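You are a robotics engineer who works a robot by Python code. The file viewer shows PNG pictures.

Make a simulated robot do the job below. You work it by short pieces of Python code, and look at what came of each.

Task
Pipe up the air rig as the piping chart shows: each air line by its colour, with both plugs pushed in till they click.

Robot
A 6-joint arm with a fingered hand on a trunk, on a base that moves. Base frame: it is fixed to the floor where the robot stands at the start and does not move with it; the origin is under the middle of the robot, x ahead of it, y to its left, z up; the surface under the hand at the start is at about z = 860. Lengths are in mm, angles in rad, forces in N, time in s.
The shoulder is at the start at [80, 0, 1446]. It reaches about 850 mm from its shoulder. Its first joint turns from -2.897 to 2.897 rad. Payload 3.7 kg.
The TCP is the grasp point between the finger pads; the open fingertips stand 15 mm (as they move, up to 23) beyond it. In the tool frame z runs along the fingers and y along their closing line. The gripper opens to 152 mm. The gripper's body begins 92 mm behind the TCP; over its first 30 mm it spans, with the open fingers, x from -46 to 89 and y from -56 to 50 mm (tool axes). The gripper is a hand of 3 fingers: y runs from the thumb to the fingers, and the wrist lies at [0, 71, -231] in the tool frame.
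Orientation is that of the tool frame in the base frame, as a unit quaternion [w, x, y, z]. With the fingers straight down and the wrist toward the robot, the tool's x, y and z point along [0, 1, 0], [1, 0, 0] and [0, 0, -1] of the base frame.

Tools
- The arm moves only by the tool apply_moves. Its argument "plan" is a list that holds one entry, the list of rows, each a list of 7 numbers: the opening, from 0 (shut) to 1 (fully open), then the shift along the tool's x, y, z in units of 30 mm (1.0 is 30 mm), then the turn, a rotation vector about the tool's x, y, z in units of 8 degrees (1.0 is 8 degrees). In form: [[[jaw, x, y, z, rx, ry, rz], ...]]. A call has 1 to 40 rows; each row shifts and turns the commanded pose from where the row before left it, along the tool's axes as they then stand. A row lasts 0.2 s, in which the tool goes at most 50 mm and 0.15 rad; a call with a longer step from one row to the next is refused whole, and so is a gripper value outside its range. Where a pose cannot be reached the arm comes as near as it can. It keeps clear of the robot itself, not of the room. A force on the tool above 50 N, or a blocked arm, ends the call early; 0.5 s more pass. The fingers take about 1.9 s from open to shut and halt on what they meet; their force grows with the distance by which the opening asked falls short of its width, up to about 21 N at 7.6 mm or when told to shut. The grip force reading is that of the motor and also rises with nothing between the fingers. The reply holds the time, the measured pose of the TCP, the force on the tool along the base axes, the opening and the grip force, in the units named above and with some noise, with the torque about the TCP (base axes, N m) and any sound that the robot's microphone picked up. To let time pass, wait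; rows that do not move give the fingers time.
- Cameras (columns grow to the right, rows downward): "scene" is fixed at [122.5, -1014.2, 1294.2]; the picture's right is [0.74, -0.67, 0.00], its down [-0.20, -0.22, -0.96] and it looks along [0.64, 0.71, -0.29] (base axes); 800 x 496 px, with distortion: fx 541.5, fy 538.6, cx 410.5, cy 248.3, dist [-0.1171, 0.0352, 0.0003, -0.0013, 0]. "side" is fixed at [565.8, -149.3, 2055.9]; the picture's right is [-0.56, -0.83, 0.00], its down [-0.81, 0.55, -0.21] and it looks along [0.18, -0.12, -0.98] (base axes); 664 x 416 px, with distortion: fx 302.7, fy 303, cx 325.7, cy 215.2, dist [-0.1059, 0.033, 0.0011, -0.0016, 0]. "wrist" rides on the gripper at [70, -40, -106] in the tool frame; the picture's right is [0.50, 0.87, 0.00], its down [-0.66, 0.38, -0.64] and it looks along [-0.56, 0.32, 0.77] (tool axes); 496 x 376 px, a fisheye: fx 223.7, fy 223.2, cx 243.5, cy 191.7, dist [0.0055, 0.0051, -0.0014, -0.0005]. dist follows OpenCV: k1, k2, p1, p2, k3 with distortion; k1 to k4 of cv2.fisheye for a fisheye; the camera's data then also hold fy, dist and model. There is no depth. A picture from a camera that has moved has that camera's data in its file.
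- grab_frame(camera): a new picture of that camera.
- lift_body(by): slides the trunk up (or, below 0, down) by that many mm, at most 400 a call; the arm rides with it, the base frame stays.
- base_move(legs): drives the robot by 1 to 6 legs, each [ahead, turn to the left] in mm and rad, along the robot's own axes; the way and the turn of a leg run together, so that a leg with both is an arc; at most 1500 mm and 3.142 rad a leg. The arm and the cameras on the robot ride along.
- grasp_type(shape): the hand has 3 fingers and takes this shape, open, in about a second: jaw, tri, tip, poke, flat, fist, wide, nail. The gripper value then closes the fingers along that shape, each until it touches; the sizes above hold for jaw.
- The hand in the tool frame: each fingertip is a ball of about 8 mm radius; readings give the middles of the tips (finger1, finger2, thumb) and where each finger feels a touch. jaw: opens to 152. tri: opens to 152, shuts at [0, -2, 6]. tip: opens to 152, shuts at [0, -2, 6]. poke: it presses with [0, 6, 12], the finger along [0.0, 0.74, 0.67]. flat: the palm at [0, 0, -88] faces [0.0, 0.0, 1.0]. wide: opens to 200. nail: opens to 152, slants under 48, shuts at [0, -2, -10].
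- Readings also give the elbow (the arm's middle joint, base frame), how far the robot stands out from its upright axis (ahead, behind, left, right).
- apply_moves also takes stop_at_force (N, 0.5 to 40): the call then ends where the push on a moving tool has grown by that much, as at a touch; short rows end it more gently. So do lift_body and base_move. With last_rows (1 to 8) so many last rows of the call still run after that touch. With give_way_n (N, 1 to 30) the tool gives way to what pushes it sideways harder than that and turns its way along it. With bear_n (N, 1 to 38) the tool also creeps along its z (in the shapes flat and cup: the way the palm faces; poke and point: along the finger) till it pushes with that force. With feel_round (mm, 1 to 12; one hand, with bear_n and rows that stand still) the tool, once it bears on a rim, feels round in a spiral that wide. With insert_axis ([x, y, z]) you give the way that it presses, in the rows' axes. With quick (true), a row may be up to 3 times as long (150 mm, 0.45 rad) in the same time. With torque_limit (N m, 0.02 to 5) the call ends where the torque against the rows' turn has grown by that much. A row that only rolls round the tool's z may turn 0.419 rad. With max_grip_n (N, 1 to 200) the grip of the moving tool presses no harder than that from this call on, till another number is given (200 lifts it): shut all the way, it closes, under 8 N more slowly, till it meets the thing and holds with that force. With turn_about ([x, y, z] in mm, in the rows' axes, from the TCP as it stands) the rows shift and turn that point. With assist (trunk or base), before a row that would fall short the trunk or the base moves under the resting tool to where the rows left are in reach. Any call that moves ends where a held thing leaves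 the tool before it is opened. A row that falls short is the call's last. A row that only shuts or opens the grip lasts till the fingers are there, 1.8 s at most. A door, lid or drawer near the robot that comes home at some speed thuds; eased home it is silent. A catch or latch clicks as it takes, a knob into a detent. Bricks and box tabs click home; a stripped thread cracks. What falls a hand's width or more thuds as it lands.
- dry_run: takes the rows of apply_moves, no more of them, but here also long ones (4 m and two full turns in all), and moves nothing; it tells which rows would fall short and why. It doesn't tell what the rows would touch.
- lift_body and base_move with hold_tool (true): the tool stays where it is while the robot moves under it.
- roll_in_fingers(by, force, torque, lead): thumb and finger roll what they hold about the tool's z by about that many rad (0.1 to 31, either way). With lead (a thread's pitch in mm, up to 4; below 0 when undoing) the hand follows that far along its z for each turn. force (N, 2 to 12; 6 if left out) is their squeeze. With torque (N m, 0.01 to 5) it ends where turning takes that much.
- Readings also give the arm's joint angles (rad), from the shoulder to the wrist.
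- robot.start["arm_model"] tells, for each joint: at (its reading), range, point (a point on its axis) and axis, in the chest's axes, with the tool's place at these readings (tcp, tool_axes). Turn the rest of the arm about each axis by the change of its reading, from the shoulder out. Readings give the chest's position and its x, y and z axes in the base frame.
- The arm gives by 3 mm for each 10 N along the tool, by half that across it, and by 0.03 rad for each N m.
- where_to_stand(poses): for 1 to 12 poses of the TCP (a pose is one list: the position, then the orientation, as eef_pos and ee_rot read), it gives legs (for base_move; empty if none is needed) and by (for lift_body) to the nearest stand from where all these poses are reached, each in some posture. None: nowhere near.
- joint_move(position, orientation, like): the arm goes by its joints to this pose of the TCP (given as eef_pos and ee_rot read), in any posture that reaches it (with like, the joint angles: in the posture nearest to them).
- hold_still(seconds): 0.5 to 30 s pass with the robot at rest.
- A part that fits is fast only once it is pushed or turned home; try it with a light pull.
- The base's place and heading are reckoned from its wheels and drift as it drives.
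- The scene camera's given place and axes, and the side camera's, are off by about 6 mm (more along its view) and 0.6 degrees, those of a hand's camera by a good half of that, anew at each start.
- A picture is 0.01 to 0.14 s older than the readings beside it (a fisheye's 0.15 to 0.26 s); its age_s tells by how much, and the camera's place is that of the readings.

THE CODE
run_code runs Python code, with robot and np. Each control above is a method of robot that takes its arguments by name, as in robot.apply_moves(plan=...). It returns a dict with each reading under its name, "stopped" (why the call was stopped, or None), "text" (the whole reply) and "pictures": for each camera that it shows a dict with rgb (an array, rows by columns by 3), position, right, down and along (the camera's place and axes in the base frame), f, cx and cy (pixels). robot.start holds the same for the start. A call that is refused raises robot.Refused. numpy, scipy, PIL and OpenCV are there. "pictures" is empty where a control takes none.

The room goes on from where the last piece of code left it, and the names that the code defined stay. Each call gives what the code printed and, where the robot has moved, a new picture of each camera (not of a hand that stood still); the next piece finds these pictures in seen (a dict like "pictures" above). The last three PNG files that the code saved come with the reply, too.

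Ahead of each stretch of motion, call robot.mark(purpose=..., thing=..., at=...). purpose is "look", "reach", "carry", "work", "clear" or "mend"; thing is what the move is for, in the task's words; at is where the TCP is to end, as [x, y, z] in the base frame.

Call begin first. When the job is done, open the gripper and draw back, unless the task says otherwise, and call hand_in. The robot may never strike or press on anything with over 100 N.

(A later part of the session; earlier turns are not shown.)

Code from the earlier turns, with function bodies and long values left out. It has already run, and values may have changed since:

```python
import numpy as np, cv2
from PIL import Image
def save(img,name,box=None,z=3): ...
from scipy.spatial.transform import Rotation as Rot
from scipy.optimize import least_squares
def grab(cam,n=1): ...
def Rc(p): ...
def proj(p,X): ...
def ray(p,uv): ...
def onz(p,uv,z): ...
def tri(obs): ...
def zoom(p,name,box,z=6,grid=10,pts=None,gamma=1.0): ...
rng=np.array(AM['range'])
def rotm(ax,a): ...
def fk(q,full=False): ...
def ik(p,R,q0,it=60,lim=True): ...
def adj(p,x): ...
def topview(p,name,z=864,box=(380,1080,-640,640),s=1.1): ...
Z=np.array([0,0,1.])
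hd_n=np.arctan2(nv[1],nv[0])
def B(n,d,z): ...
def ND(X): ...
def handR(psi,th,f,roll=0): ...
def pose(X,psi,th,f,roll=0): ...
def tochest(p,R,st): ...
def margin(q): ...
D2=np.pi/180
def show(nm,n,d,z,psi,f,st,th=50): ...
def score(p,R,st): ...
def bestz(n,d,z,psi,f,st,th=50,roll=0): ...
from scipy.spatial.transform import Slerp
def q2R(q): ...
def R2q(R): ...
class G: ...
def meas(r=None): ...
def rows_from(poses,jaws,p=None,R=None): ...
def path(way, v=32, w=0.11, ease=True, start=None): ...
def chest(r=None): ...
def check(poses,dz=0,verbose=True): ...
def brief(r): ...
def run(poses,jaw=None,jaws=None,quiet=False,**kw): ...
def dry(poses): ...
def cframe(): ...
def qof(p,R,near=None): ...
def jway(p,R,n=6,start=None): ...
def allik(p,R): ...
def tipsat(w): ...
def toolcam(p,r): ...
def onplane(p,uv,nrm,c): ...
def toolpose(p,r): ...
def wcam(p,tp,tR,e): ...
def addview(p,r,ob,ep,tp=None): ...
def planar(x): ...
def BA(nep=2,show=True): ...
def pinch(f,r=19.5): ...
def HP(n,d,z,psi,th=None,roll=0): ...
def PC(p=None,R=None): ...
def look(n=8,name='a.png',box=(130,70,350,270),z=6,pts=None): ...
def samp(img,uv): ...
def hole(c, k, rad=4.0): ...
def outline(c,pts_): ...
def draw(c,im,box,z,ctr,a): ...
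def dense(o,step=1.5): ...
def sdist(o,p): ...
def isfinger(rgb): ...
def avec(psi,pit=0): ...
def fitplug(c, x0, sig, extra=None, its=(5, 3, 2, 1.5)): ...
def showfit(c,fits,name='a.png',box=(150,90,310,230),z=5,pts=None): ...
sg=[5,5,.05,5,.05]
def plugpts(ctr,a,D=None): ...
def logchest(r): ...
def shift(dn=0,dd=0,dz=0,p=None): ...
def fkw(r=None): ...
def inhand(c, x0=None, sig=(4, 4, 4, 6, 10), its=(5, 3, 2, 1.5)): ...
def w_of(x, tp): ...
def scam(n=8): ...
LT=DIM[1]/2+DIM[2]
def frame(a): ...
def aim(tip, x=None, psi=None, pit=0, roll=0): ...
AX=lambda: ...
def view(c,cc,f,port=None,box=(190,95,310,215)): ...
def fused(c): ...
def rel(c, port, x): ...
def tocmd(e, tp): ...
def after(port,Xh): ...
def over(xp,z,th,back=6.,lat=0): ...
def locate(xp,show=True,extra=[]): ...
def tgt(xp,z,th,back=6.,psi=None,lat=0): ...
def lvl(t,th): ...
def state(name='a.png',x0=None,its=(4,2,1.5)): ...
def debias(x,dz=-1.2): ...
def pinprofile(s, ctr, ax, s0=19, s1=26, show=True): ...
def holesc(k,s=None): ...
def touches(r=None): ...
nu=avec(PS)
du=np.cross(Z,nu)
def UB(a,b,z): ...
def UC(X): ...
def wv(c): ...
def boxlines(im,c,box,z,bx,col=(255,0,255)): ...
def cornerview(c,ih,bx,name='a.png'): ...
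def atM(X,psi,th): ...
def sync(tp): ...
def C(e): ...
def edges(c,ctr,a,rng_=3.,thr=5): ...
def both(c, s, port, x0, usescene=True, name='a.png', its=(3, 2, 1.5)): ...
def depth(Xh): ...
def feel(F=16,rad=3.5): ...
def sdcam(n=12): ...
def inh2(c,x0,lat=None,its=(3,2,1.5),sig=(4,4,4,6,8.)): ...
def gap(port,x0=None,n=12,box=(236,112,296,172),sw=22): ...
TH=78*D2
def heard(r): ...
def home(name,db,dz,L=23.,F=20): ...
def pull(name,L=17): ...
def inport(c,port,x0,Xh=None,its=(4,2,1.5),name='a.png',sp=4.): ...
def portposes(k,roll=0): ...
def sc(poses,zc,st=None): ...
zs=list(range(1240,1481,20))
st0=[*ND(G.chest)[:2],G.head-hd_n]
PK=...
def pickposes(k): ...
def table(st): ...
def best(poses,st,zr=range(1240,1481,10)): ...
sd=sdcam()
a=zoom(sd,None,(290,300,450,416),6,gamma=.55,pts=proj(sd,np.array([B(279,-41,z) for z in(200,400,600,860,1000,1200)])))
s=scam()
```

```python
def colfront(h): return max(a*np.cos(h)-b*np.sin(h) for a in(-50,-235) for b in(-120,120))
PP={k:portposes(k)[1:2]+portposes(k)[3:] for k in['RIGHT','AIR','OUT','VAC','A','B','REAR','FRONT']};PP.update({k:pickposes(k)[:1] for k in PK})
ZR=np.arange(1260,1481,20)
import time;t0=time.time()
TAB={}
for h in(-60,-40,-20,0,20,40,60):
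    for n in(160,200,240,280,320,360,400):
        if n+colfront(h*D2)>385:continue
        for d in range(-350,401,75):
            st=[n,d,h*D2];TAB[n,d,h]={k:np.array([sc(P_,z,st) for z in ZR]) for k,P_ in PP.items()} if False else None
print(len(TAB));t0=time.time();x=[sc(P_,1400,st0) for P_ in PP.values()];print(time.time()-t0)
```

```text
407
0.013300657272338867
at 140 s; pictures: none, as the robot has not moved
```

```python
t0=time.time()
for (n,d,h) in TAB:
    st=[n,d,h*D2];TAB[n,d,h]={k:np.array([sc(P_,z,st) for z in ZR]) for k,P_ in PP.items()}
print(time.time()-t0)
def rank(pairs,same=True,top=6):
    out=[]
    for key,T in TAB.items():
        v=[]
        for a,b in pairs:
            if same:m=np.minimum(T[a],T[b]);v.append((round(float(m.max()),2),int(ZR[m.argmax()])))
            else:v.append((round(float(min(T[a].max(),T[b].max())),2),int(ZR[T[a].argmax()]),int(ZR[T[b].argmax()])))
        out.append((min(x[0] for x in v),key,v))
    out.sort(reverse=True)
    print(pairs,same)
    for o_ in out[:top]:print('  ',o_)
for pr in([('gR','AIR'),('kF','OUT'),('kN','VAC')],[('gR','AIR'),('kF','VAC'),('kN','OUT')],[('yR','B'),('yL','REAR')],[('rL','A'),('rR','FRONT')],[('yR','B'),('yL','REAR'),('rL','A'),('rR','FRONT')]):
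    rank(pr,True);rank(pr,False)
```

```text
66.83887815475464
[('gR', 'AIR'), ('kF', 'OUT'), ('kN', 'VAC')] True
   (0.2, (280, -200, -20), [(0.33, 1420), (0.2, 1380), (0.2, 1360)])
   (0.18, (320, -275, 40), [(0.33, 1440), (0.22, 1400), (0.18, 1380)])
   (0.18, (280, -275, 40), [(0.3, 1400), (0.22, 1360), (0.18, 1340)])
   (0.15, (360, -200, -20), [(0.29, 1460), (0.23, 1420), (0.15, 1420)])
   (0.15, (320, -200, -20), [(0.3, 1440), (0.23, 1400), (0.15, 1400)])
   (0.14, (240, -275, 20), [(0.32, 1380), (0.14, 1300), (0.16, 1300)])
[('gR', 'AIR'), ('kF', 'OUT'), ('kN', 'VAC')] False
   (0.2, (280, -200, -20), [(0.33, 1480, 1420), (0.27, 1360, 1420), (0.2, 1360, 1360)])
   (0.2, (280, -200, -40), [(0.33, 1480, 1420), (0.21, 1320, 1420), (0.2, 1320, 1360)])
   (0.2, (280, -275, 40), [(0.3, 1480, 1400), (0.26, 1360, 1420), (0.2, 1360, 1340)])
   (0.2, (240, -275, 20), [(0.32, 1480, 1380), (0.2, 1300, 1400), (0.2, 1300, 1320)])
   (0.18, (320, -200, -40), [(0.35, 1480, 1440), (0.2, 1360, 1440), (0.18, 1360, 1400)])
   (0.18, (320, -275, 40), [(0.33, 1480, 1440), (0.26, 1380, 1440), (0.18, 1380, 1380)])
[('gR', 'AIR'), ('kF', 'VAC'), ('kN', 'OUT')] True
   (0.2, (280, -200, -20), [(0.33, 1420), (0.2, 1360), (0.2, 1380)])
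   (0.2, (280, -275, 40), [(0.3, 1400), (0.2, 1340), (0.22, 1360)])
   (0.18, (320, -275, 40), [(0.33, 1440), (0.18, 1380), (0.21, 1400)])
   (0.18, (240, -200, -20), [(0.32, 1380), (0.18, 1300), (0.23, 1340)])
   (0.15, (360, -200, -20), [(0.29, 1460), (0.15, 1420), (0.2, 1420)])
   (0.15, (320, -200, 0), [(0.28, 1440), (0.15, 1380), (0.26, 1420)])
[('gR', 'AIR'), ('kF', 'VAC'), ('kN', 'OUT')] False
   (0.2, (280, -200, -20), [(0.33, 1480, 1420), (0.2, 1360, 1360), (0.22, 1360, 1420)])
   (0.2, (280, -200, -40), [(0.33, 1480, 1420), (0.21, 1320, 1360), (0.2, 1320, 1420)])
   (0.2, (280, -275, 40), [(0.3, 1480, 1400), (0.2, 1360, 1340), (0.25, 1360, 1420)])
   (0.2, (240, -275, 20), [(0.32, 1480, 1380), (0.2, 1300, 1320), (0.2, 1300, 1400)])
   (0.18, (320, -200, -40), [(0.35, 1480, 1440), (0.2, 1360, 1400), (0.18, 1360, 1440)])
   (0.18, (320, -275, 40), [(0.33, 1480, 1440), (0.18, 1380, 1380), (0.22, 1380, 1440)])
[('yR', 'B'), ('yL', 'REAR')] True
   (0.23, (400, 325, 0), [(0.23, 1480), (0.29, 1480)])
   (0.22, (360, 325, 0), [(0.24, 1460), (0.22, 1480)])
   (0.18, (360, 400, -20), [(0.18, 1440), (0.32, 1480)])
   (0.18, (360, 325, 20), [(0.18, 1440), (0.28, 1480)])
   (0.18, (320, 400, -20), [(0.18, 1420), (0.21, 1460)])
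   (0.16, (360, 325, -20), [(0.21, 1480), (0.16, 1480)])
[('yR', 'B'), ('yL', 'REAR')] False
   (0.24, (240, 400, -20), [(0.24, 1480, 1340), (0.25, 1480, 1380)])
   (0.23, (400, 325, 0), [(0.23, 1480, 1480), (0.29, 1480, 1480)])
   (0.22, (360, 325, 0), [(0.24, 1480, 1460), (0.22, 1480, 1480)])
   (0.22, (320, 400, -40), [(0.23, 1480, 1420), (0.22, 1480, 1440)])
   (0.21, (320, 325, 20), [(0.21, 1480, 1420), (0.23, 1480, 1460)])
   (0.21, (280, 400, -20), [(0.21, 1480, 1380), (0.25, 1480, 1420)])
[('rL', 'A'), ('rR', 'FRONT')] True
   (0.32, (320, 100, 0), [(0.39, 1440), (0.32, 1380)])
   (0.31, (360, 100, 20), [(0.31, 1440), (0.34, 1420)])
   (0.31, (360, 100, 0), [(0.41, 1460), (0.31, 1420)])
   (0.31, (320, 175, -40), [(0.31, 1420), (0.37, 1380)])
   (0.31, (320, 100, 20), [(0.31, 1420), (0.34, 1380)])
   (0.31, (280, 100, 0), [(0.34, 1400), (0.31, 1360)])
[('rL', 'A'), ('rR', 'FRONT')] False
   (0.47, (360, 25, 0), [(0.47, 1480, 1460), (0.47, 1480, 1300)])
   (0.45, (320, 25, 20), [(0.45, 1460, 1440), (0.45, 1440, 1300)])
   (0.44, (360, 25, 20), [(0.49, 1480, 1460), (0.44, 1480, 1320)])
   (0.43, (320, 100, -40), [(0.43, 1460, 1440), (0.44, 1440, 1300)])
   (0.42, (360, 100, -20), [(0.46, 1460, 1460), (0.42, 1460, 1340)])
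   (0.42, (360, 25, -20), [(0.42, 1480, 1460), (0.45, 1480, 1280)])
[('yR', 'B'), ('yL', 'REAR'), ('rL', 'A'), ('rR', 'FRONT')] True
   (-0.01, (360, 250, -20), [(0.08, 1480), (-0.01, 1480), (0.04, 1380), (0.16, 1320)])
   (-0.01, (320, 250, -20), [(0.06, 1480), (-0.01, 1480), (0.01, 1340), (0.05, 1300)])
   (-0.03, (280, 175, 20), [(0.02, 1480), (-0.03, 1480), (0.05, 1320), (0.03, 1300)])
   (-0.04, (360, 175, 20), [(0.03, 1480), (-0.04, 1480), (0.11, 1400), (0.24, 1340)])
   (-0.04, (320, 250, -40), [(0.01, 1480), (-0.04, 1480), (0.1, 1360), (0.16, 1300)])
   (-0.04, (320, 175, 20), [(0.02, 1480), (-0.04, 1480), (0.07, 1360), (0.17, 1320)])
[('yR', 'B'), ('yL', 'REAR'), ('rL', 'A'), ('rR', 'FRONT')] False
   (0.08, (400, 250, 0), [(0.21, 1480, 1480), (0.08, 1480, 1480), (0.2, 1340, 1480), (0.14, 1300, 1440)])
   (0.05, (360, 250, 0), [(0.15, 1480, 1480), (0.05, 1480, 1480), (0.21, 1300, 1460), (0.14, 1260, 1420)])
   (0.01, (200, 175, -20), [(0.01, 1480, 1360), (0.02, 1480, 1340), (0.22, 1260, 1360), (0.16, 1260, 1260)])
   (0.01, (200, 175, -40), [(0.01, 1480, 1320), (0.04, 1480, 1300), (0.22, 1280, 1340), (0.05, 1260, 1260)])
   (-0.0, (320, 175, 40), [(0.06, 1480, 1440), (-0.0, 1480, 1440), (0.26, 1260, 1440), (0.1, 1260, 1380)])
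   (-0.01, (360, 250, -20), [(0.08, 1480, 1480), (-0.01, 1480, 1460), (0.26, 1340, 1460), (0.19, 1300, 1420)])
at 140 s; pictures: none, as the robot has not moved
```

```python
def release_to(prev,thing,mid,xp,zh=878,v=32,w=.11,dry=False):
    way=[(G.p+B(-10,0,20),G.R)]+mid+[tgt(xp,zh+26,35,9),tgt(xp,zh,35,7.5)]
    way=way[:1]+[(p+G.o,R) for p,R in way[1:]]
    P=path(way,v=v,w=w);check(P)
    if dry:return P
    robot.mark(purpose='clear',thing=prev,at=list(map(float,way[0][0])))
    rows=[(G.p,G.R)]+P+[P[-1]]
    r=run(rows[:4],jaw=25,quiet=True) if False else None
    robot.mark(purpose='reach',thing=thing,at=list(map(float,way[-1][0])))
    return run(rows,jaw=25)
xp=np.array([769,-164,G.zp,-1,0.])
G.o=np.zeros(3)
# let go
robot.mark(purpose='clear',thing='blue plug in VALVE P',at=list(map(float,G.p+B(-10,0,20))))
r=run([(G.p,G.R)],jaw=25)
print('cmd-true',ND(G.p-fkw()[0]))
G.o=G.p-(fkw()[0]+meas()[0])/2
way=[(G.p+B(-10,0,20),G.R)]+[(p+G.o,R) for p,R in[HP(850,25,962,0,66),HP(782,-125,950,0,42),tgt(xp,904,35,9),tgt(xp,878,35,7.5)]]
P=path(way);check(P)
robot.mark(purpose='reach',thing='left green plug',at=list(map(float,way[-1][0])))
r=run(P+[P[-1]],jaw=25)
xp,tp,cw=locate(xp)
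```

```text
t 141.2 stop None ND [895.27  49.24 907.1 ] err [8.08 0.74 1.4 ] 0.004 F [ 0.54  0.92 -0.4 ] w 25.4 0.0 tips [[17.2, 10.1, 5.7], [-17.0, 9.9, 4.7], [-0.3, -19.6, 5.2]] q [-0.267, 0.157, 0.0, 1.054, 1.211, -0.536, -0.159] chest z 1445.2
   > mean force: [1.24, 0.28, -0.63]
   > joints allow a turn about the tool's z of: [0.873, -2.618]
cmd-true [-7.36 -0.75 -1.84]
rows 14 min margin 0.16 min elbow z 1103.0 max dq 0.36 end [   0.38    0.12    1.52    0.62   -1.75    0.43    0.26 1110.91]
t 144.6 stop None ND [ 762.3  -164.38  887.4 ] err [3.97 0.31 0.51] 0.004 F [ 0.28  0.09 -0.1 ] w 25.4 0.0 tips [[17.2, 10.1, 5.7], [-16.9, 10.0, 6.2], [-0.3, -20.3, 5.5]] q [0.37, 0.134, 0.0, 1.508, 0.623, -1.74, 0.438] chest z 1445.2
   > joints allow a turn about the tool's z of: [2.269, -3.491]
plug [ 770.61 -163.96  866.93   -2.14   -0.  ] inliers 69 from pinch: ahead 13.2 left -0.6 up -9.4
at 145 s; pictures: scene, wrist, side, a.png
```

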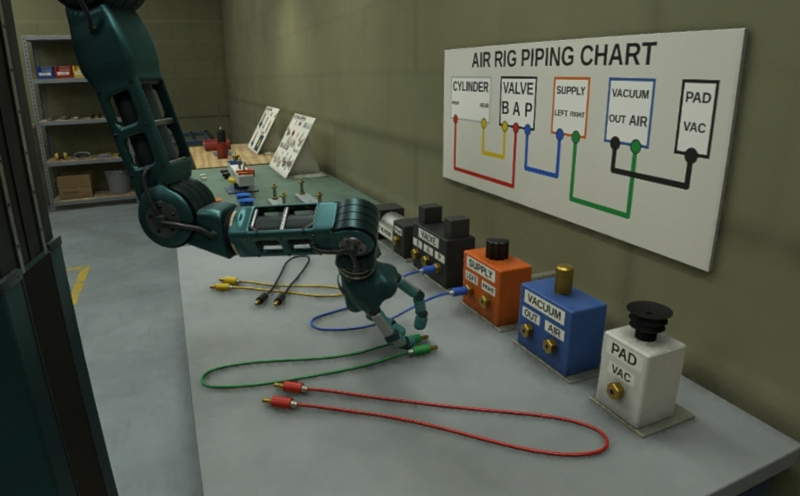

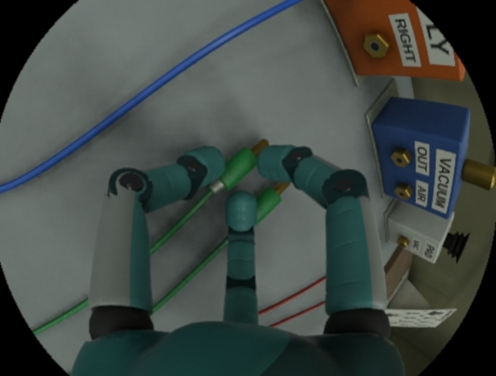

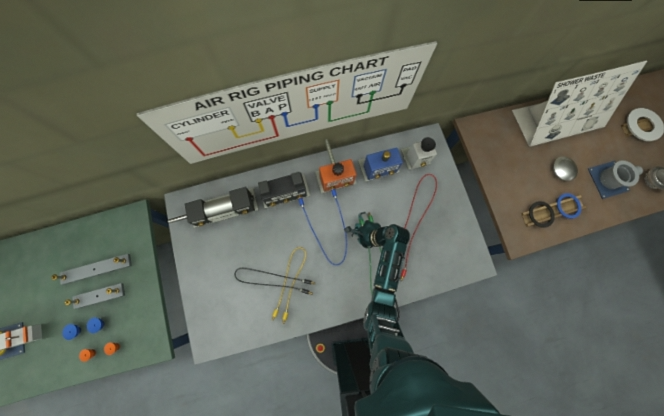

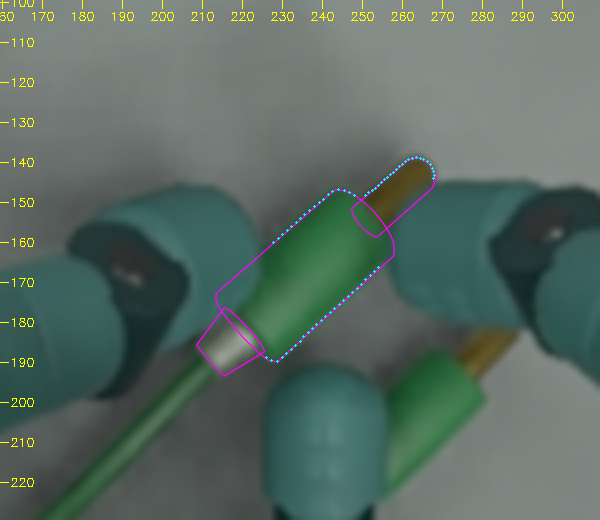

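```python
ct=wcam(cw['raw'],np.zeros(3),np.eye(3),G.we)
for nm,uv in(('dist',(191.5,167.5)),('mid',(128,183))):
    for x in(8,10):
        q=onplane(ct,np.array(uv),np.array([1.,0,0]),x);r_=-q[1]
        f2=np.array([-.866*r_,.5*r_,q[2]]);print(nm,q,'finger2 in level frame',lvl(f2,35),'at 78',lvl(f2,78))
f=fitplug(cw,[768.5,-204.5,G.zp,-2,0],sg,its=(4,2,1.5));print(f[0])
s=scam();zoom(s,'a.png',(360,300,450,370),12,gamma=.6);
```

```text
dist [  8.   -31.87 -15.71] finger2 in level frame [-17.52 -27.6   14.24] at 78 [-22.53 -27.6   -1.53]
dist [ 10.   -32.12 -18.47] finger2 in level frame [-19.2  -27.82  16.42] at 78 [-25.25 -27.82  -1.08]
mid [  8.   -54.56 -42.17] finger2 in level frame [-41.99 -47.25  29.4 ] at 78 [-50.76 -47.25  -7.13]
mid [ 10.   -54.11 -44.11] finger2 in level frame [-42.91 -46.86  31.12] at 78 [-52.61 -46.86  -6.51]
[ 768.81 -203.98  866.93   -2.69   -0.  ]
at 145 s; pictures: a.png
```

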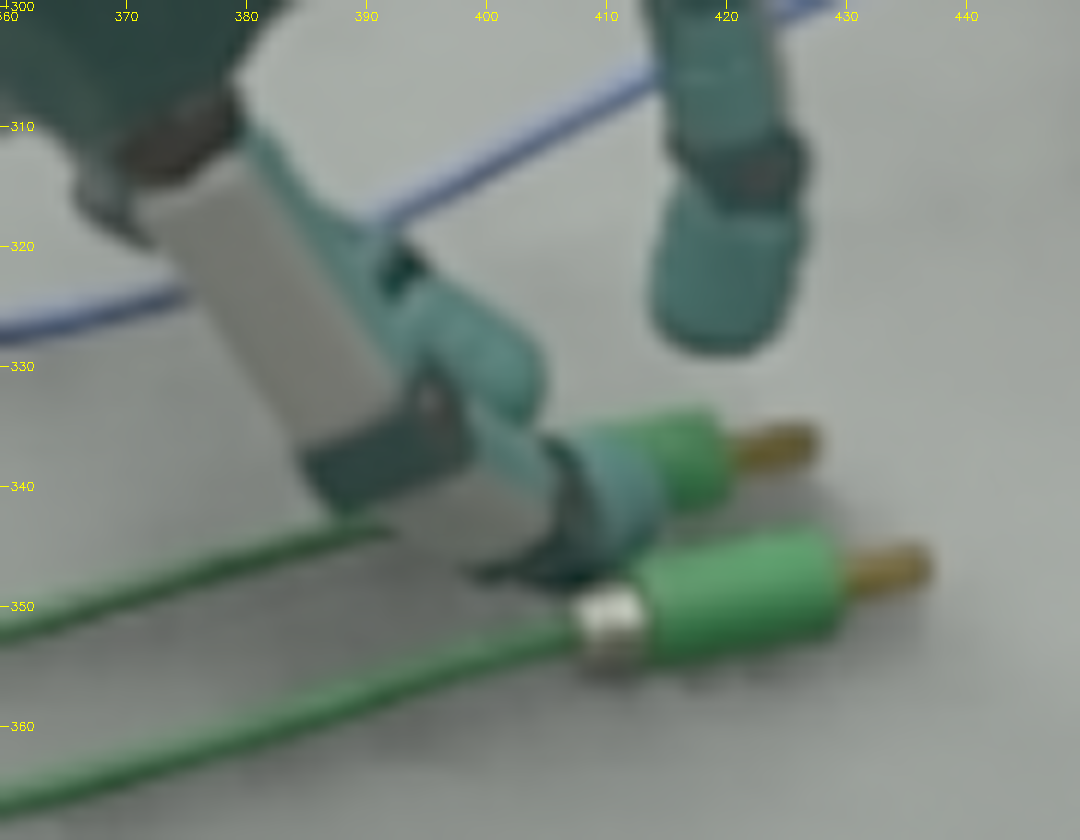

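```python
def pick(thing,xp,tp,z=869.2,back=7.3):
    global TH
    TH=35*D2;sync(tp);e=C(tgt(xp,z,35,back));e0=C(tgt(xp,z+1,35,back))
    robot.mark(purpose='reach',thing=thing,at=list(map(float,tgt(xp,z,35,back)[0])))
    p=G.p;sl=Slerp([0,1],Rot.from_matrix([G.R,e[1]]));P=[]
    for th_,tz in((.4,.2),(.8,.5),(1,.82),(1,1)):
        q=p+(e0[0]-p)*th_;q[2]=p[2]+(e0[0][2]-p[2])*tz;P.append((q,sl(th_).as_matrix()))
    P+=[e0,e]+[e]*5
    r=run(P,jaws=[25/152]*5+[0]*6,max_grip_n=4,quiet=True)
    c=look(12,name=None);tp=fused(c)
    print('stop',r['stopped'],'F',ND(np.array(r['force'])),'w',r['grip_width'],r['grip_force'],'ref',ND(PC(*tp)),'z',np.round([PC(*fkw())[2],PC(*meas())[2],2*PC(*c['tp'])[2]-PC(*meas())[2]],1),'q',r['joint angles'])
    cw=wcam(c['raw'],*tp,G.we);cc,f,tips_=inh2(c,[back+.5,-1,G.zp-z,0,0],its=(4,2,1.5))
    ct,ax=w_of(f[0],tp);print('in hand',f[0],'-> axis z',ct[2].round(2),'pitch',np.degrees(np.arcsin(ax[2])).round(1),'tips',tips_.round(1).tolist())
    showfit(cc,[f],'a.png',(175,110,305,214),5);G.ih=f[0];return tp
tp=pick('left green plug',xp,tp)
```

```text
stop None F [ 0.82 -0.26  2.7 ] w 15.2 3.9 ref [ 763.46 -164.47  870.65] z [871.2 870.8 869.3] q [0.358, 0.145, 0.0, 1.475, 0.614, -1.7, 0.45]
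in hand [ 8.36 -0.98 -3.9   0.11  2.09] -> axis z 866.75 pitch 2.1 tips [[18.1, 0.1, 12.3], [1.2, -13.6, 1.1], [1.6, 13.7, 0.7]]
at 147 s; pictures: scene, wrist, side, a.png
```

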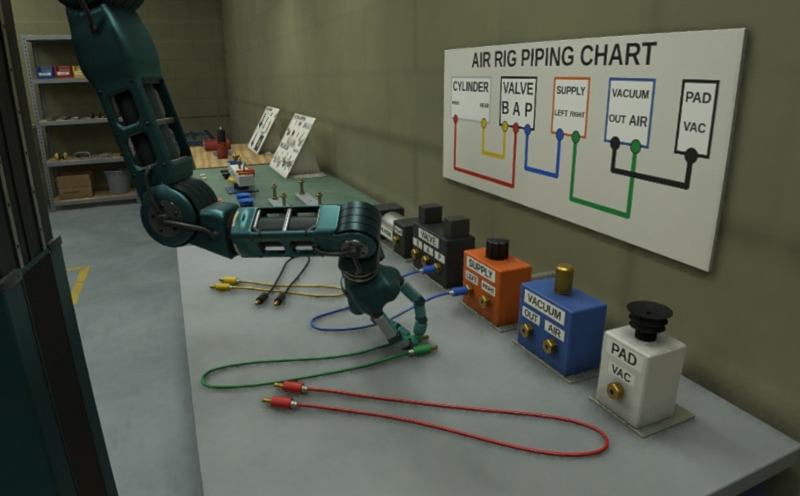

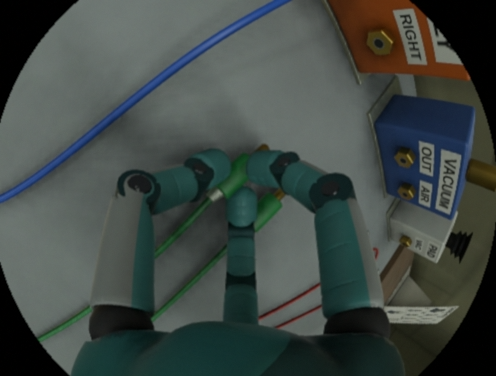

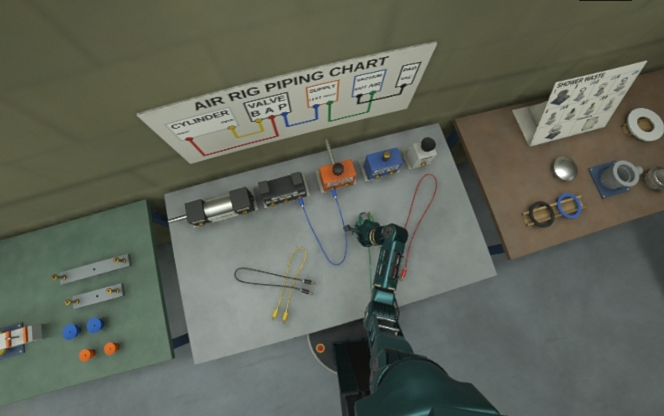

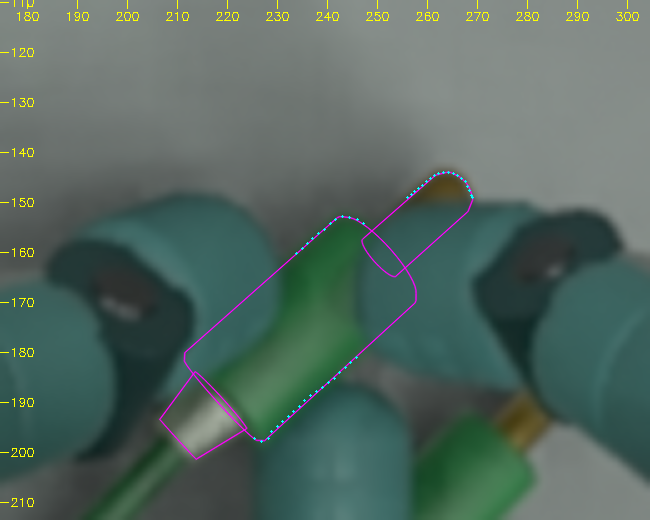

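```python
def flat(x):
    # the plug lay level: put the fit's pitch error back along the camera's ray
    y=x.copy();y[3]-=.57*y[4];y[4]=0;return y
G.ih=flat(G.ih);G.ih[2]-=.8;print(G.ih)
def carry(thing,port,mid,tp,g=5.,v=24,w=.09,lift=16,dry=False):
    X=G.X[port];o=G.p-tp[0]-Z*(-1.2);oR=tp[1].T@G.R
    e=aim(X-AX()*g);e1=aim(X-AX()*(g+16)+Z*1.5)
    way=[(G.p+Z*lift,G.R)]+[(p+o,R) for p,R in mid+[e1,e]]
    P=path(way,v=v,w=w);P=P[:-1]+[(P[-2][0]*.3+P[-1][0]*.7,P[-1][1]),P[-1],P[-1]];check(P)
    if dry:return P
    robot.mark(purpose='carry',thing=thing,at=list(map(float,e[0])))
    return run(P)
r=carry('green plug to SUPPLY RIGHT','RIGHT',[HP(800,-156,908,0,35)],tp)
ih,Xh,tp=gap('RIGHT')
c,s,cw,ct,ax,Xh,tp=G.last;Image.fromarray(G.i0).save('b.png')
pinprofile(s,ct+G.X['RIGHT']-Xh,ax,19,26)
```

```text
[ 8.36 -0.98 -4.7  -1.08  0.  ]
rows 11 min margin 0.22 min elbow z 1112.0 max dq 0.1 end [   0.21    0.45    1.16    0.62   -1.65    0.51    0.36 1153.02]
t 149.8 stop None ND [ 881.09 -144.92  918.7 ] err [ 5.83  0.04 -0.48] 0.007 F [ 0.12 -0.7   0.4 ] w 15.1 3.9 tips [[10.6, 6.0, 6.3], [-13.9, 7.7, 5.8], [-0.1, -15.9, 6.4]] q [0.204, 0.469, 0.0, 1.127, 0.62, -1.632, 0.515] chest z 1445.2
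   > touch: [[8.4, 4.1, 14.7], [-10.8, 1.8, 6.8], [-4.0, -10.9, 7.0]]
   > joints allow a turn about the tool's z of: [2.094, -3.665]
hole [0.75 2.75] 89 Xh-map [ 1.42 -0.86  0.  ] 
ih [ 8.39 -0.98 -4.61  0.22  3.22] [0.32 0.27 0.47 0.92 1.69] f1 [18.14  0.1  12.33] 
tip-hole [-4.98  1.84  1.05] yaw,pitch [1.1 3.1] z of 3 readings [919.4 918.7 917.4]
lower edge -> centre -0.09 chroma centre -0.96
at 150 s; pictures: scene, wrist, side, a.png, b.png
```

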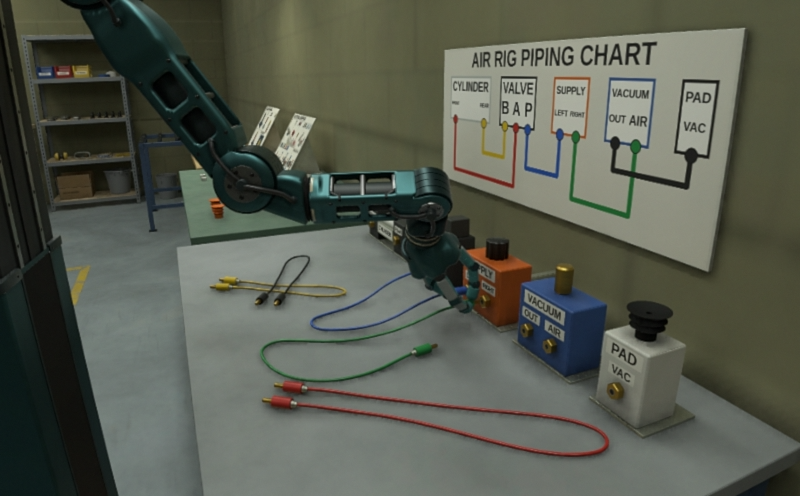

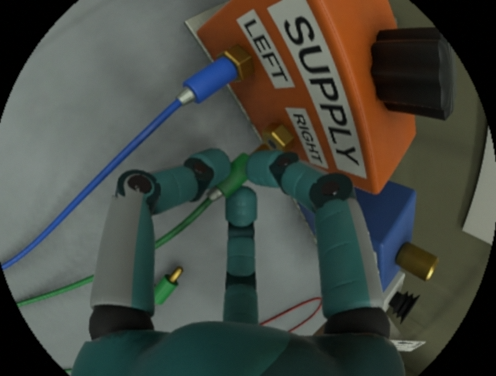

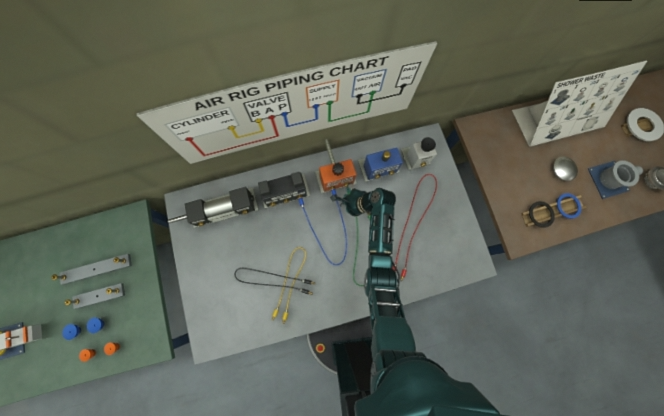

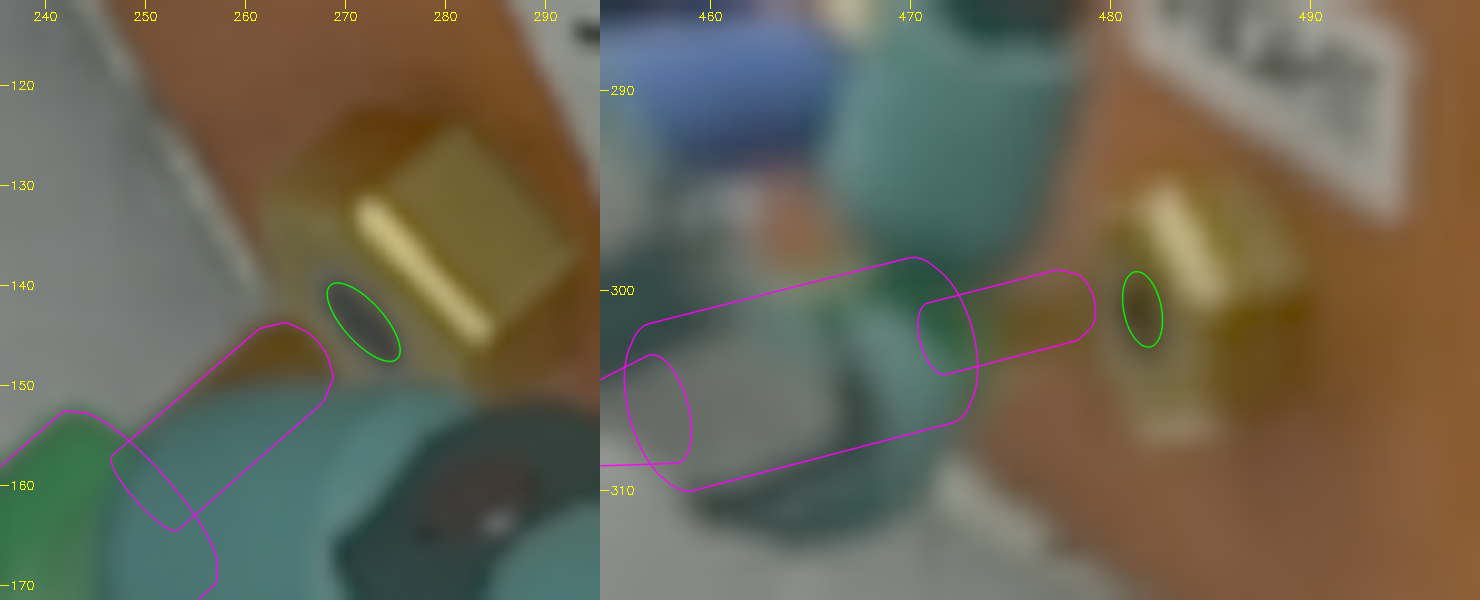

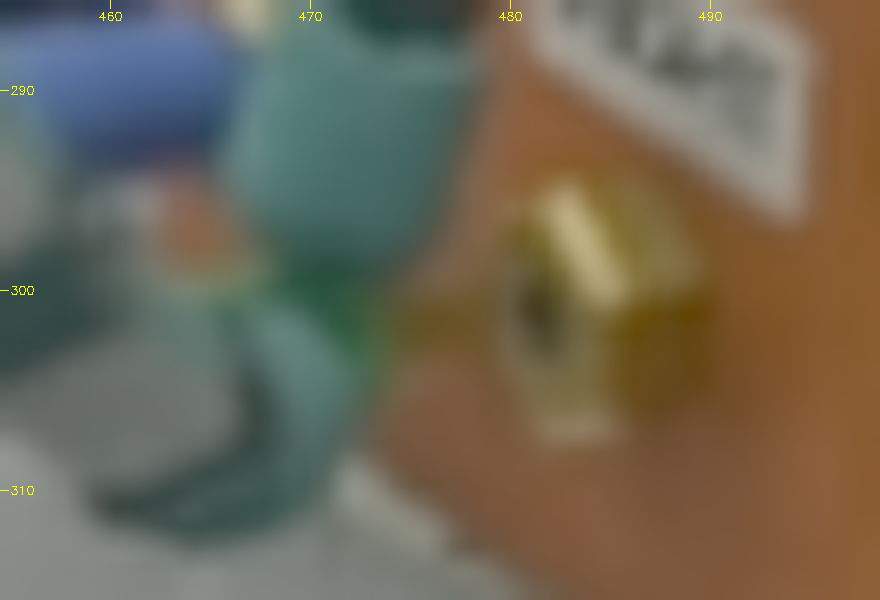

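```python
def hp_(c):
    L=np.log(c['rgbf'].mean(-1)+15).astype(np.float32);return (cv2.GaussianBlur(L,(0,0),.8)-cv2.GaussianBlur(L,(0,0),3.))[...,None].repeat(3,-1)
def fmask(c):
    im=c['rgbf'];m=((im[...,1]>im[...,0]*1.2)&(im[...,2]>im[...,0]*1.15)&(im[...,2]<im[...,1]*1.25)).astype(np.uint8)
    m=cv2.morphologyEx(m,cv2.MORPH_OPEN,np.ones((3,3)));return cv2.dilate(m,np.ones((19,19)))
def track(cw0,Xh,c1,port):
    # true pose of the hand in the frame of picture 0, from the labels on the unit's face
    tp1=fused(c1);b,z=np.meshgrid(np.arange(-30,62,.8),np.arange(15,(42 if port in('FRONT','REAR') else 66),.8))
    Q=(Xh+nu*12+b[...,None]*du+z[...,None]*Z).reshape(-1,3)
    H0,H1=hp_(cw0),hp_(c1);u0=proj(cw0,Q);u1=proj(wcam(c1['raw'],*tp1,G.we),Q)
    ok=np.ones(len(Q),bool)
    for u,c_ in((u0,cw0),(u1,c1)):
        ui=np.clip(np.round(u).astype(int),0,[495,375]);ok&=(fmask(c_)[ui[:,1],ui[:,0]]==0)&(u[:,1]>8)&(u[:,1]<160)
    bq=UC(Xh)[1]+b.ravel();lim=[v for v in UBX.values() if v[0]<UC(Xh)[1]<v[1]][0];ok&=(bq>lim[0]+3)&(bq<lim[1]-3)
    Q,u0=Q[ok],u0[ok];t=samp(H0,u0)[:,0]
    pose_=lambda x:(tp1[0]+B(*x[:3]),Rot.from_rotvec(x[3:]*D2).as_matrix()@tp1[1])
    def res(x):return np.r_[(samp(H1,proj(wcam(c1['raw'],*pose_(x),G.we),Q))[:,0]-t)/.08,x[:3]/2,x[3:]/.1]
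    so=least_squares(res,np.zeros(6),diff_step=None,jac=lambda x:np.array([(res(x+e)-res(x-e))/(2*e.sum()) for e in np.diag([.15]*3+[.06]*3)]).T,loss='soft_l1')
    print('track',len(Q),'corr',so.x.round(2),'rms',np.std(so.fun[:-6]*.08).round(3),'of',t.std().round(3));return pose_(so.x)
UBX=dict(sup=(-95,35),val=(105,275),vac=(-285,-155),pad=(-430,-350),c2=(325,395),c1=(505,575))
def along(v,dz): return v+np.array([-.49,.57,1.])*dz      # slide an estimate along the camera's ray
G.ref=(cw,Xh,ih.copy(),tp);G.corr=np.array([-4.6,1.35,.2])-np.array([-4.98,1.84,1.05])
def near(port):
    cw0,Xh,ih0,tp0=G.ref;c1=look(12,name=None);tp1=track(cw0,Xh,c1,port);ct,ax=w_of(ih0,tp1);v=UC(ct+ax*LT)-UC(Xh)+G.corr
    cw1=wcam(c1['raw'],*tp1,G.we);cc=wcam(c1['raw'],*HP(0,0,0,0),G.we)
    # has the body moved in the hand?
    E=edges(cc,B(*ih0[:3]),avec(ih0[3]*D2,ih0[4]*D2),2.5)[0]
    def res(y):
        b,_,_=plugpts(B(*(ih0[:3]+[y[0],y[1],0])),avec((ih0[3]+y[2])*D2,ih0[4]*D2));r=sdist(outline(cc,b),E)/.5;return np.r_[np.sign(r)*np.sqrt(2*np.log1p(r*r/2))*.6,y/[3,2,3]]
    y=least_squares(res,np.zeros(3)).x
    print('tip-hole',v.round(2),'body shift in hand (ahead,left,yaw)',y.round(2),'F',ND(np.array(G.r['force'])),'w',G.r['grip_width'],[lvl(t,35).round(1).tolist() for t in G.r['fingertips']])
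    box=np.array((205,112,295,204));z=600/92;a=zoom(cw1,None,box,z,gamma=.6);draw(cw1,a,box,z,ct,ax)
    t=np.linspace(0,2*np.pi,40);ring=lambda X_,r:X_+r*(np.outer(np.cos(t),du)+np.outer(np.sin(t),Z))
    cv2.polylines(a,[((proj(cw1,ring(Xh,3.5))-box[:2]+.5)*z*16).astype(np.int32)],True,(0,255,0),1,cv2.LINE_AA,4)
    s=scam();X=G.X[port];u=proj(s,X-AX()*8)[0].astype(int);b=np.array([u[0]-18,u[1]-15,u[0]+18,u[1]+15]);im=zoom(s,None,b,20,gamma=.55)
    Image.fromarray(np.hstack([a[:600],im])).save('a.png');return v,tp1
def feed(thing,v,to,steps,**kw):
    p0=G.p.copy();L=to-v[0];lat=-du*v[1]-Z*v[2]
    robot.mark(purpose='work',thing=thing,at=list(map(float,meas()[0]+AX()*L+lat)))
    P=[(p0+AX()*L*i/steps+lat*min(1,i/2),G.R) for i in range(1,steps+1)]
    return run(P+[P[-1]],quiet=True,**kw)
r=feed('green plug into SUPPLY RIGHT',np.array([-4.6,1.35,.2]),-.8,3)
v,tp1=near('RIGHT')
```

```text
track 5832 corr [ 0.17  0.18  0.81  0.04 -0.06  0.03] rms 0.017 of 0.208
tip-hole [-1.76 -0.92  0.96] body shift in hand (ahead,left,yaw) [-0.    0.1  -1.05] F [-0.25 -0.51  0.1 ] w 15.1 [[18.1, 0.1, 12.3], [1.2, -13.6, 1.1], [1.6, 13.7, 0.7]]
at 151 s; pictures: scene, wrist, side, a.png
```

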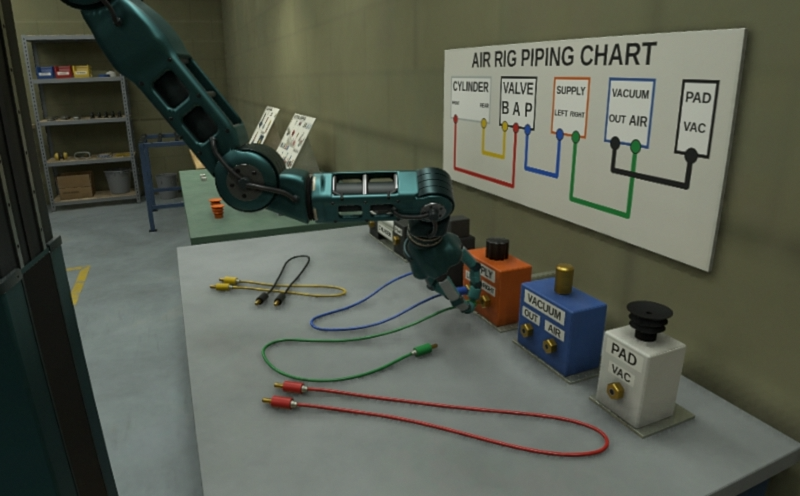

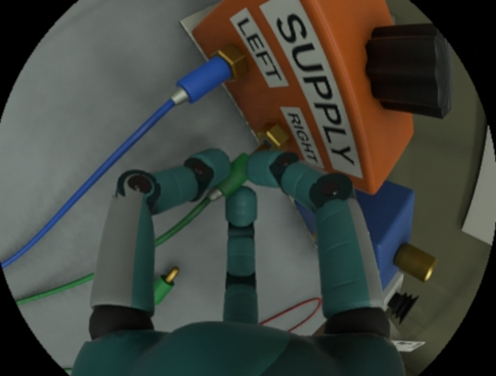

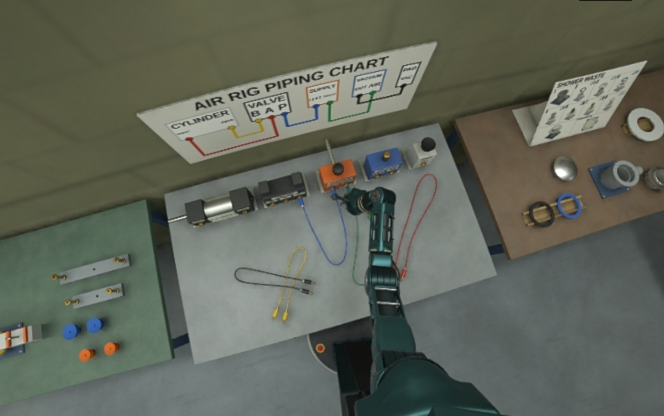

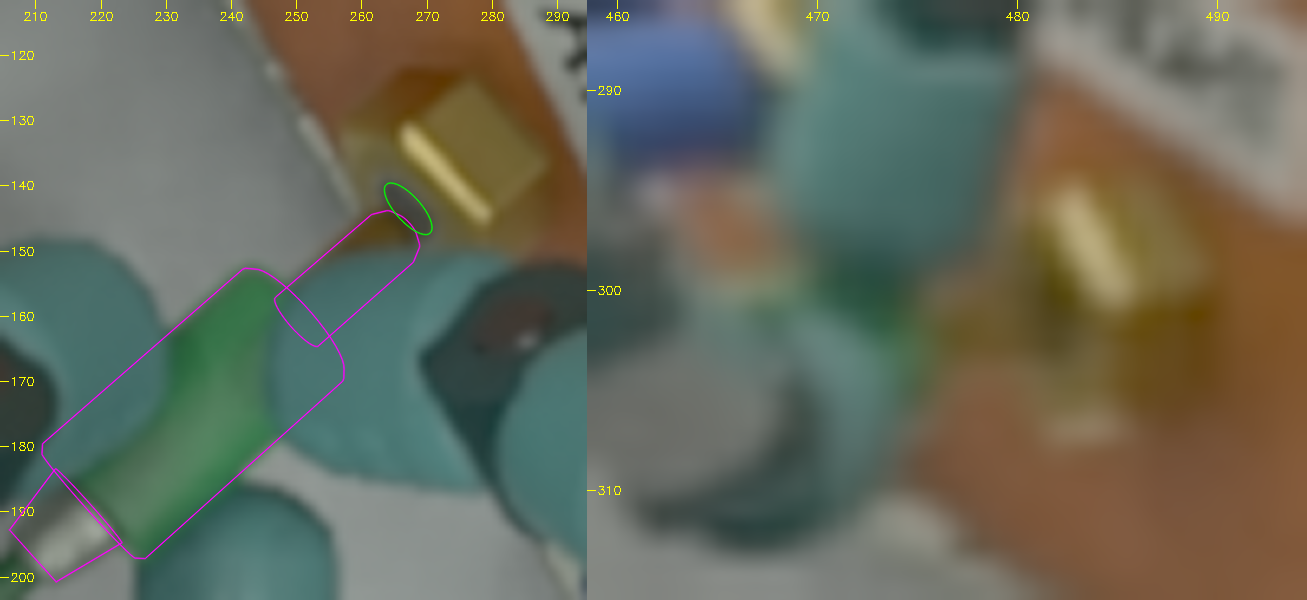

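```python
r=feed('green plug into SUPPLY RIGHT',v*[1,.75,.75],.7,3)
v,tp1=near('RIGHT')
if np.hypot(v[1],v[2])<1.0:
    r=feed('green plug into SUPPLY RIGHT',v*[1,.5,.5],4.3,5,stop_at_force=2);print(r['stopped'])
    v,tp1=near('RIGHT')
```

```text
track 5581 corr [ 1.51 -0.53 -0.27  0.03 -0.04  0.05] rms 0.018 of 0.21
tip-hole [ 1.34 -0.34 -0.98] body shift in hand (ahead,left,yaw) [-0.02  0.14 -1.32] F [-0.57  0.13 -0.1 ] w 15.1 [[18.1, 0.1, 12.3], [2.3, -12.6, 2.1], [1.6, 13.7, 0.7]]
at 152 s; pictures: scene, wrist, side, a.png
```

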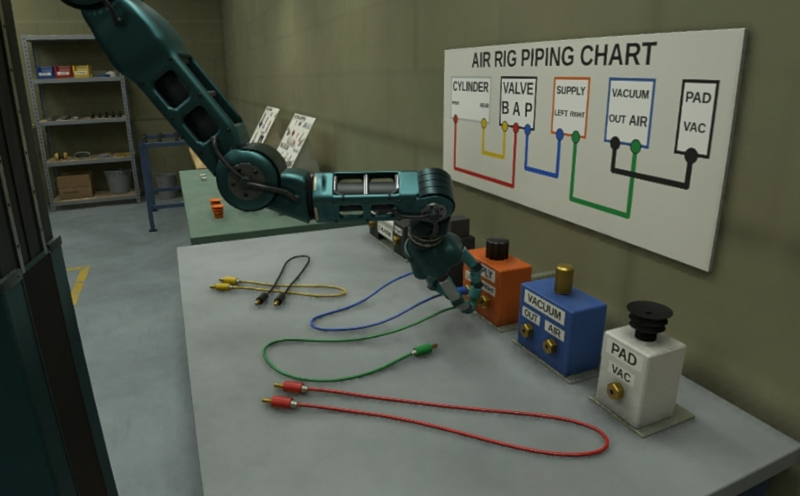

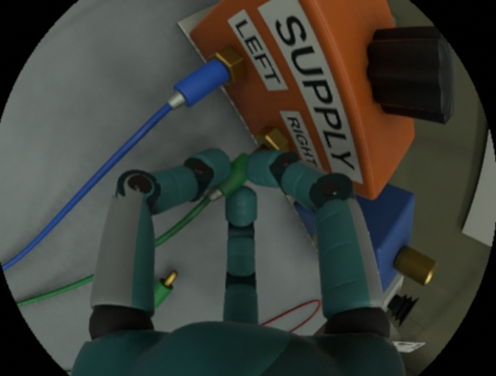

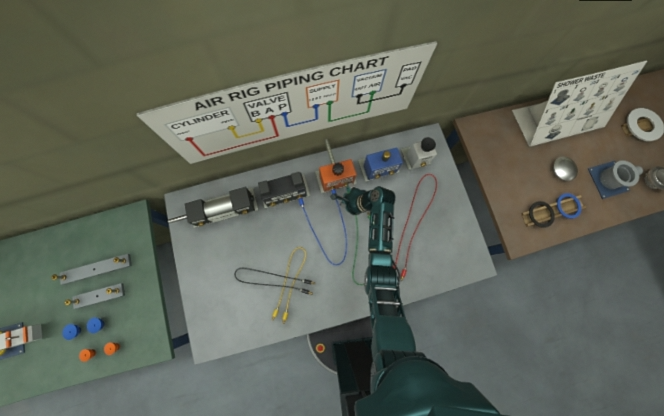

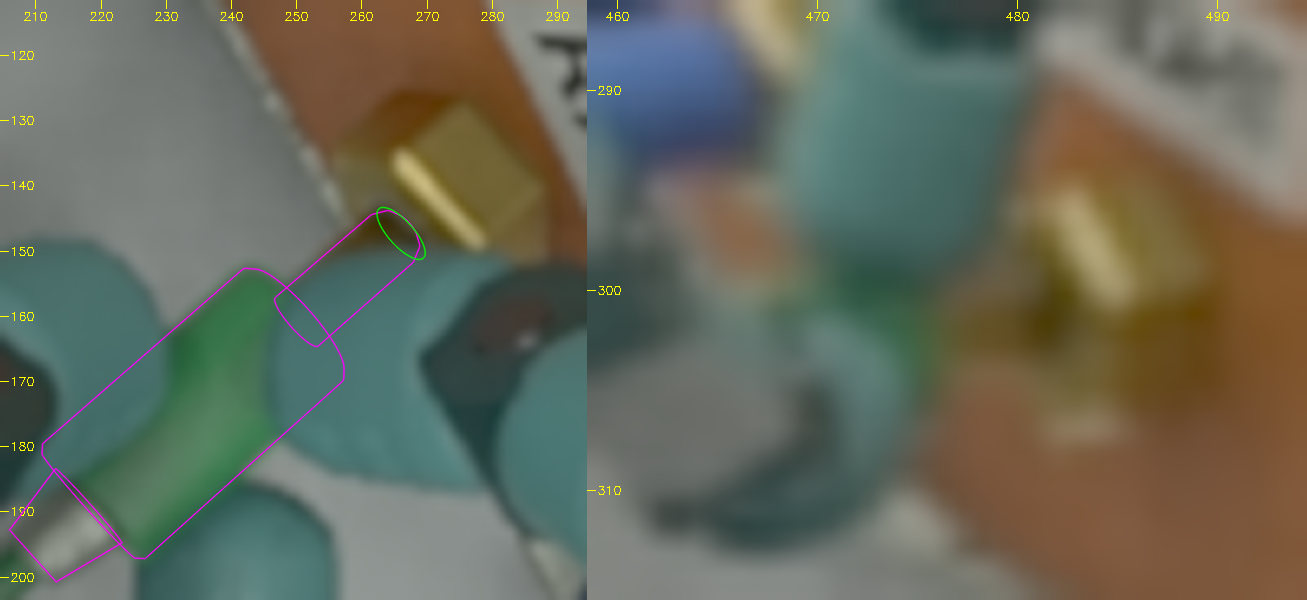

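```python
r=feed('green plug into SUPPLY RIGHT',v*[1,.5,.4],4.3,4,stop_at_force=2);print(r['stopped'])
v,tp1=near('RIGHT')
```

```text
None
track 5268 corr [ 1.29  0.42  0.66  0.07  0.02 -0.01] rms 0.018 of 0.211
tip-hole [ 4.44  0.87 -0.31] body shift in hand (ahead,left,yaw) [-0.51 -0.23  1.55] F [ 0.16 -0.16  1.2 ] w 14.7 [[17.2, 0.4, 13.5], [0.9, -11.9, 1.0], [1.6, 13.7, 0.7]]
at 153 s; pictures: scene, wrist, side, a.png
```

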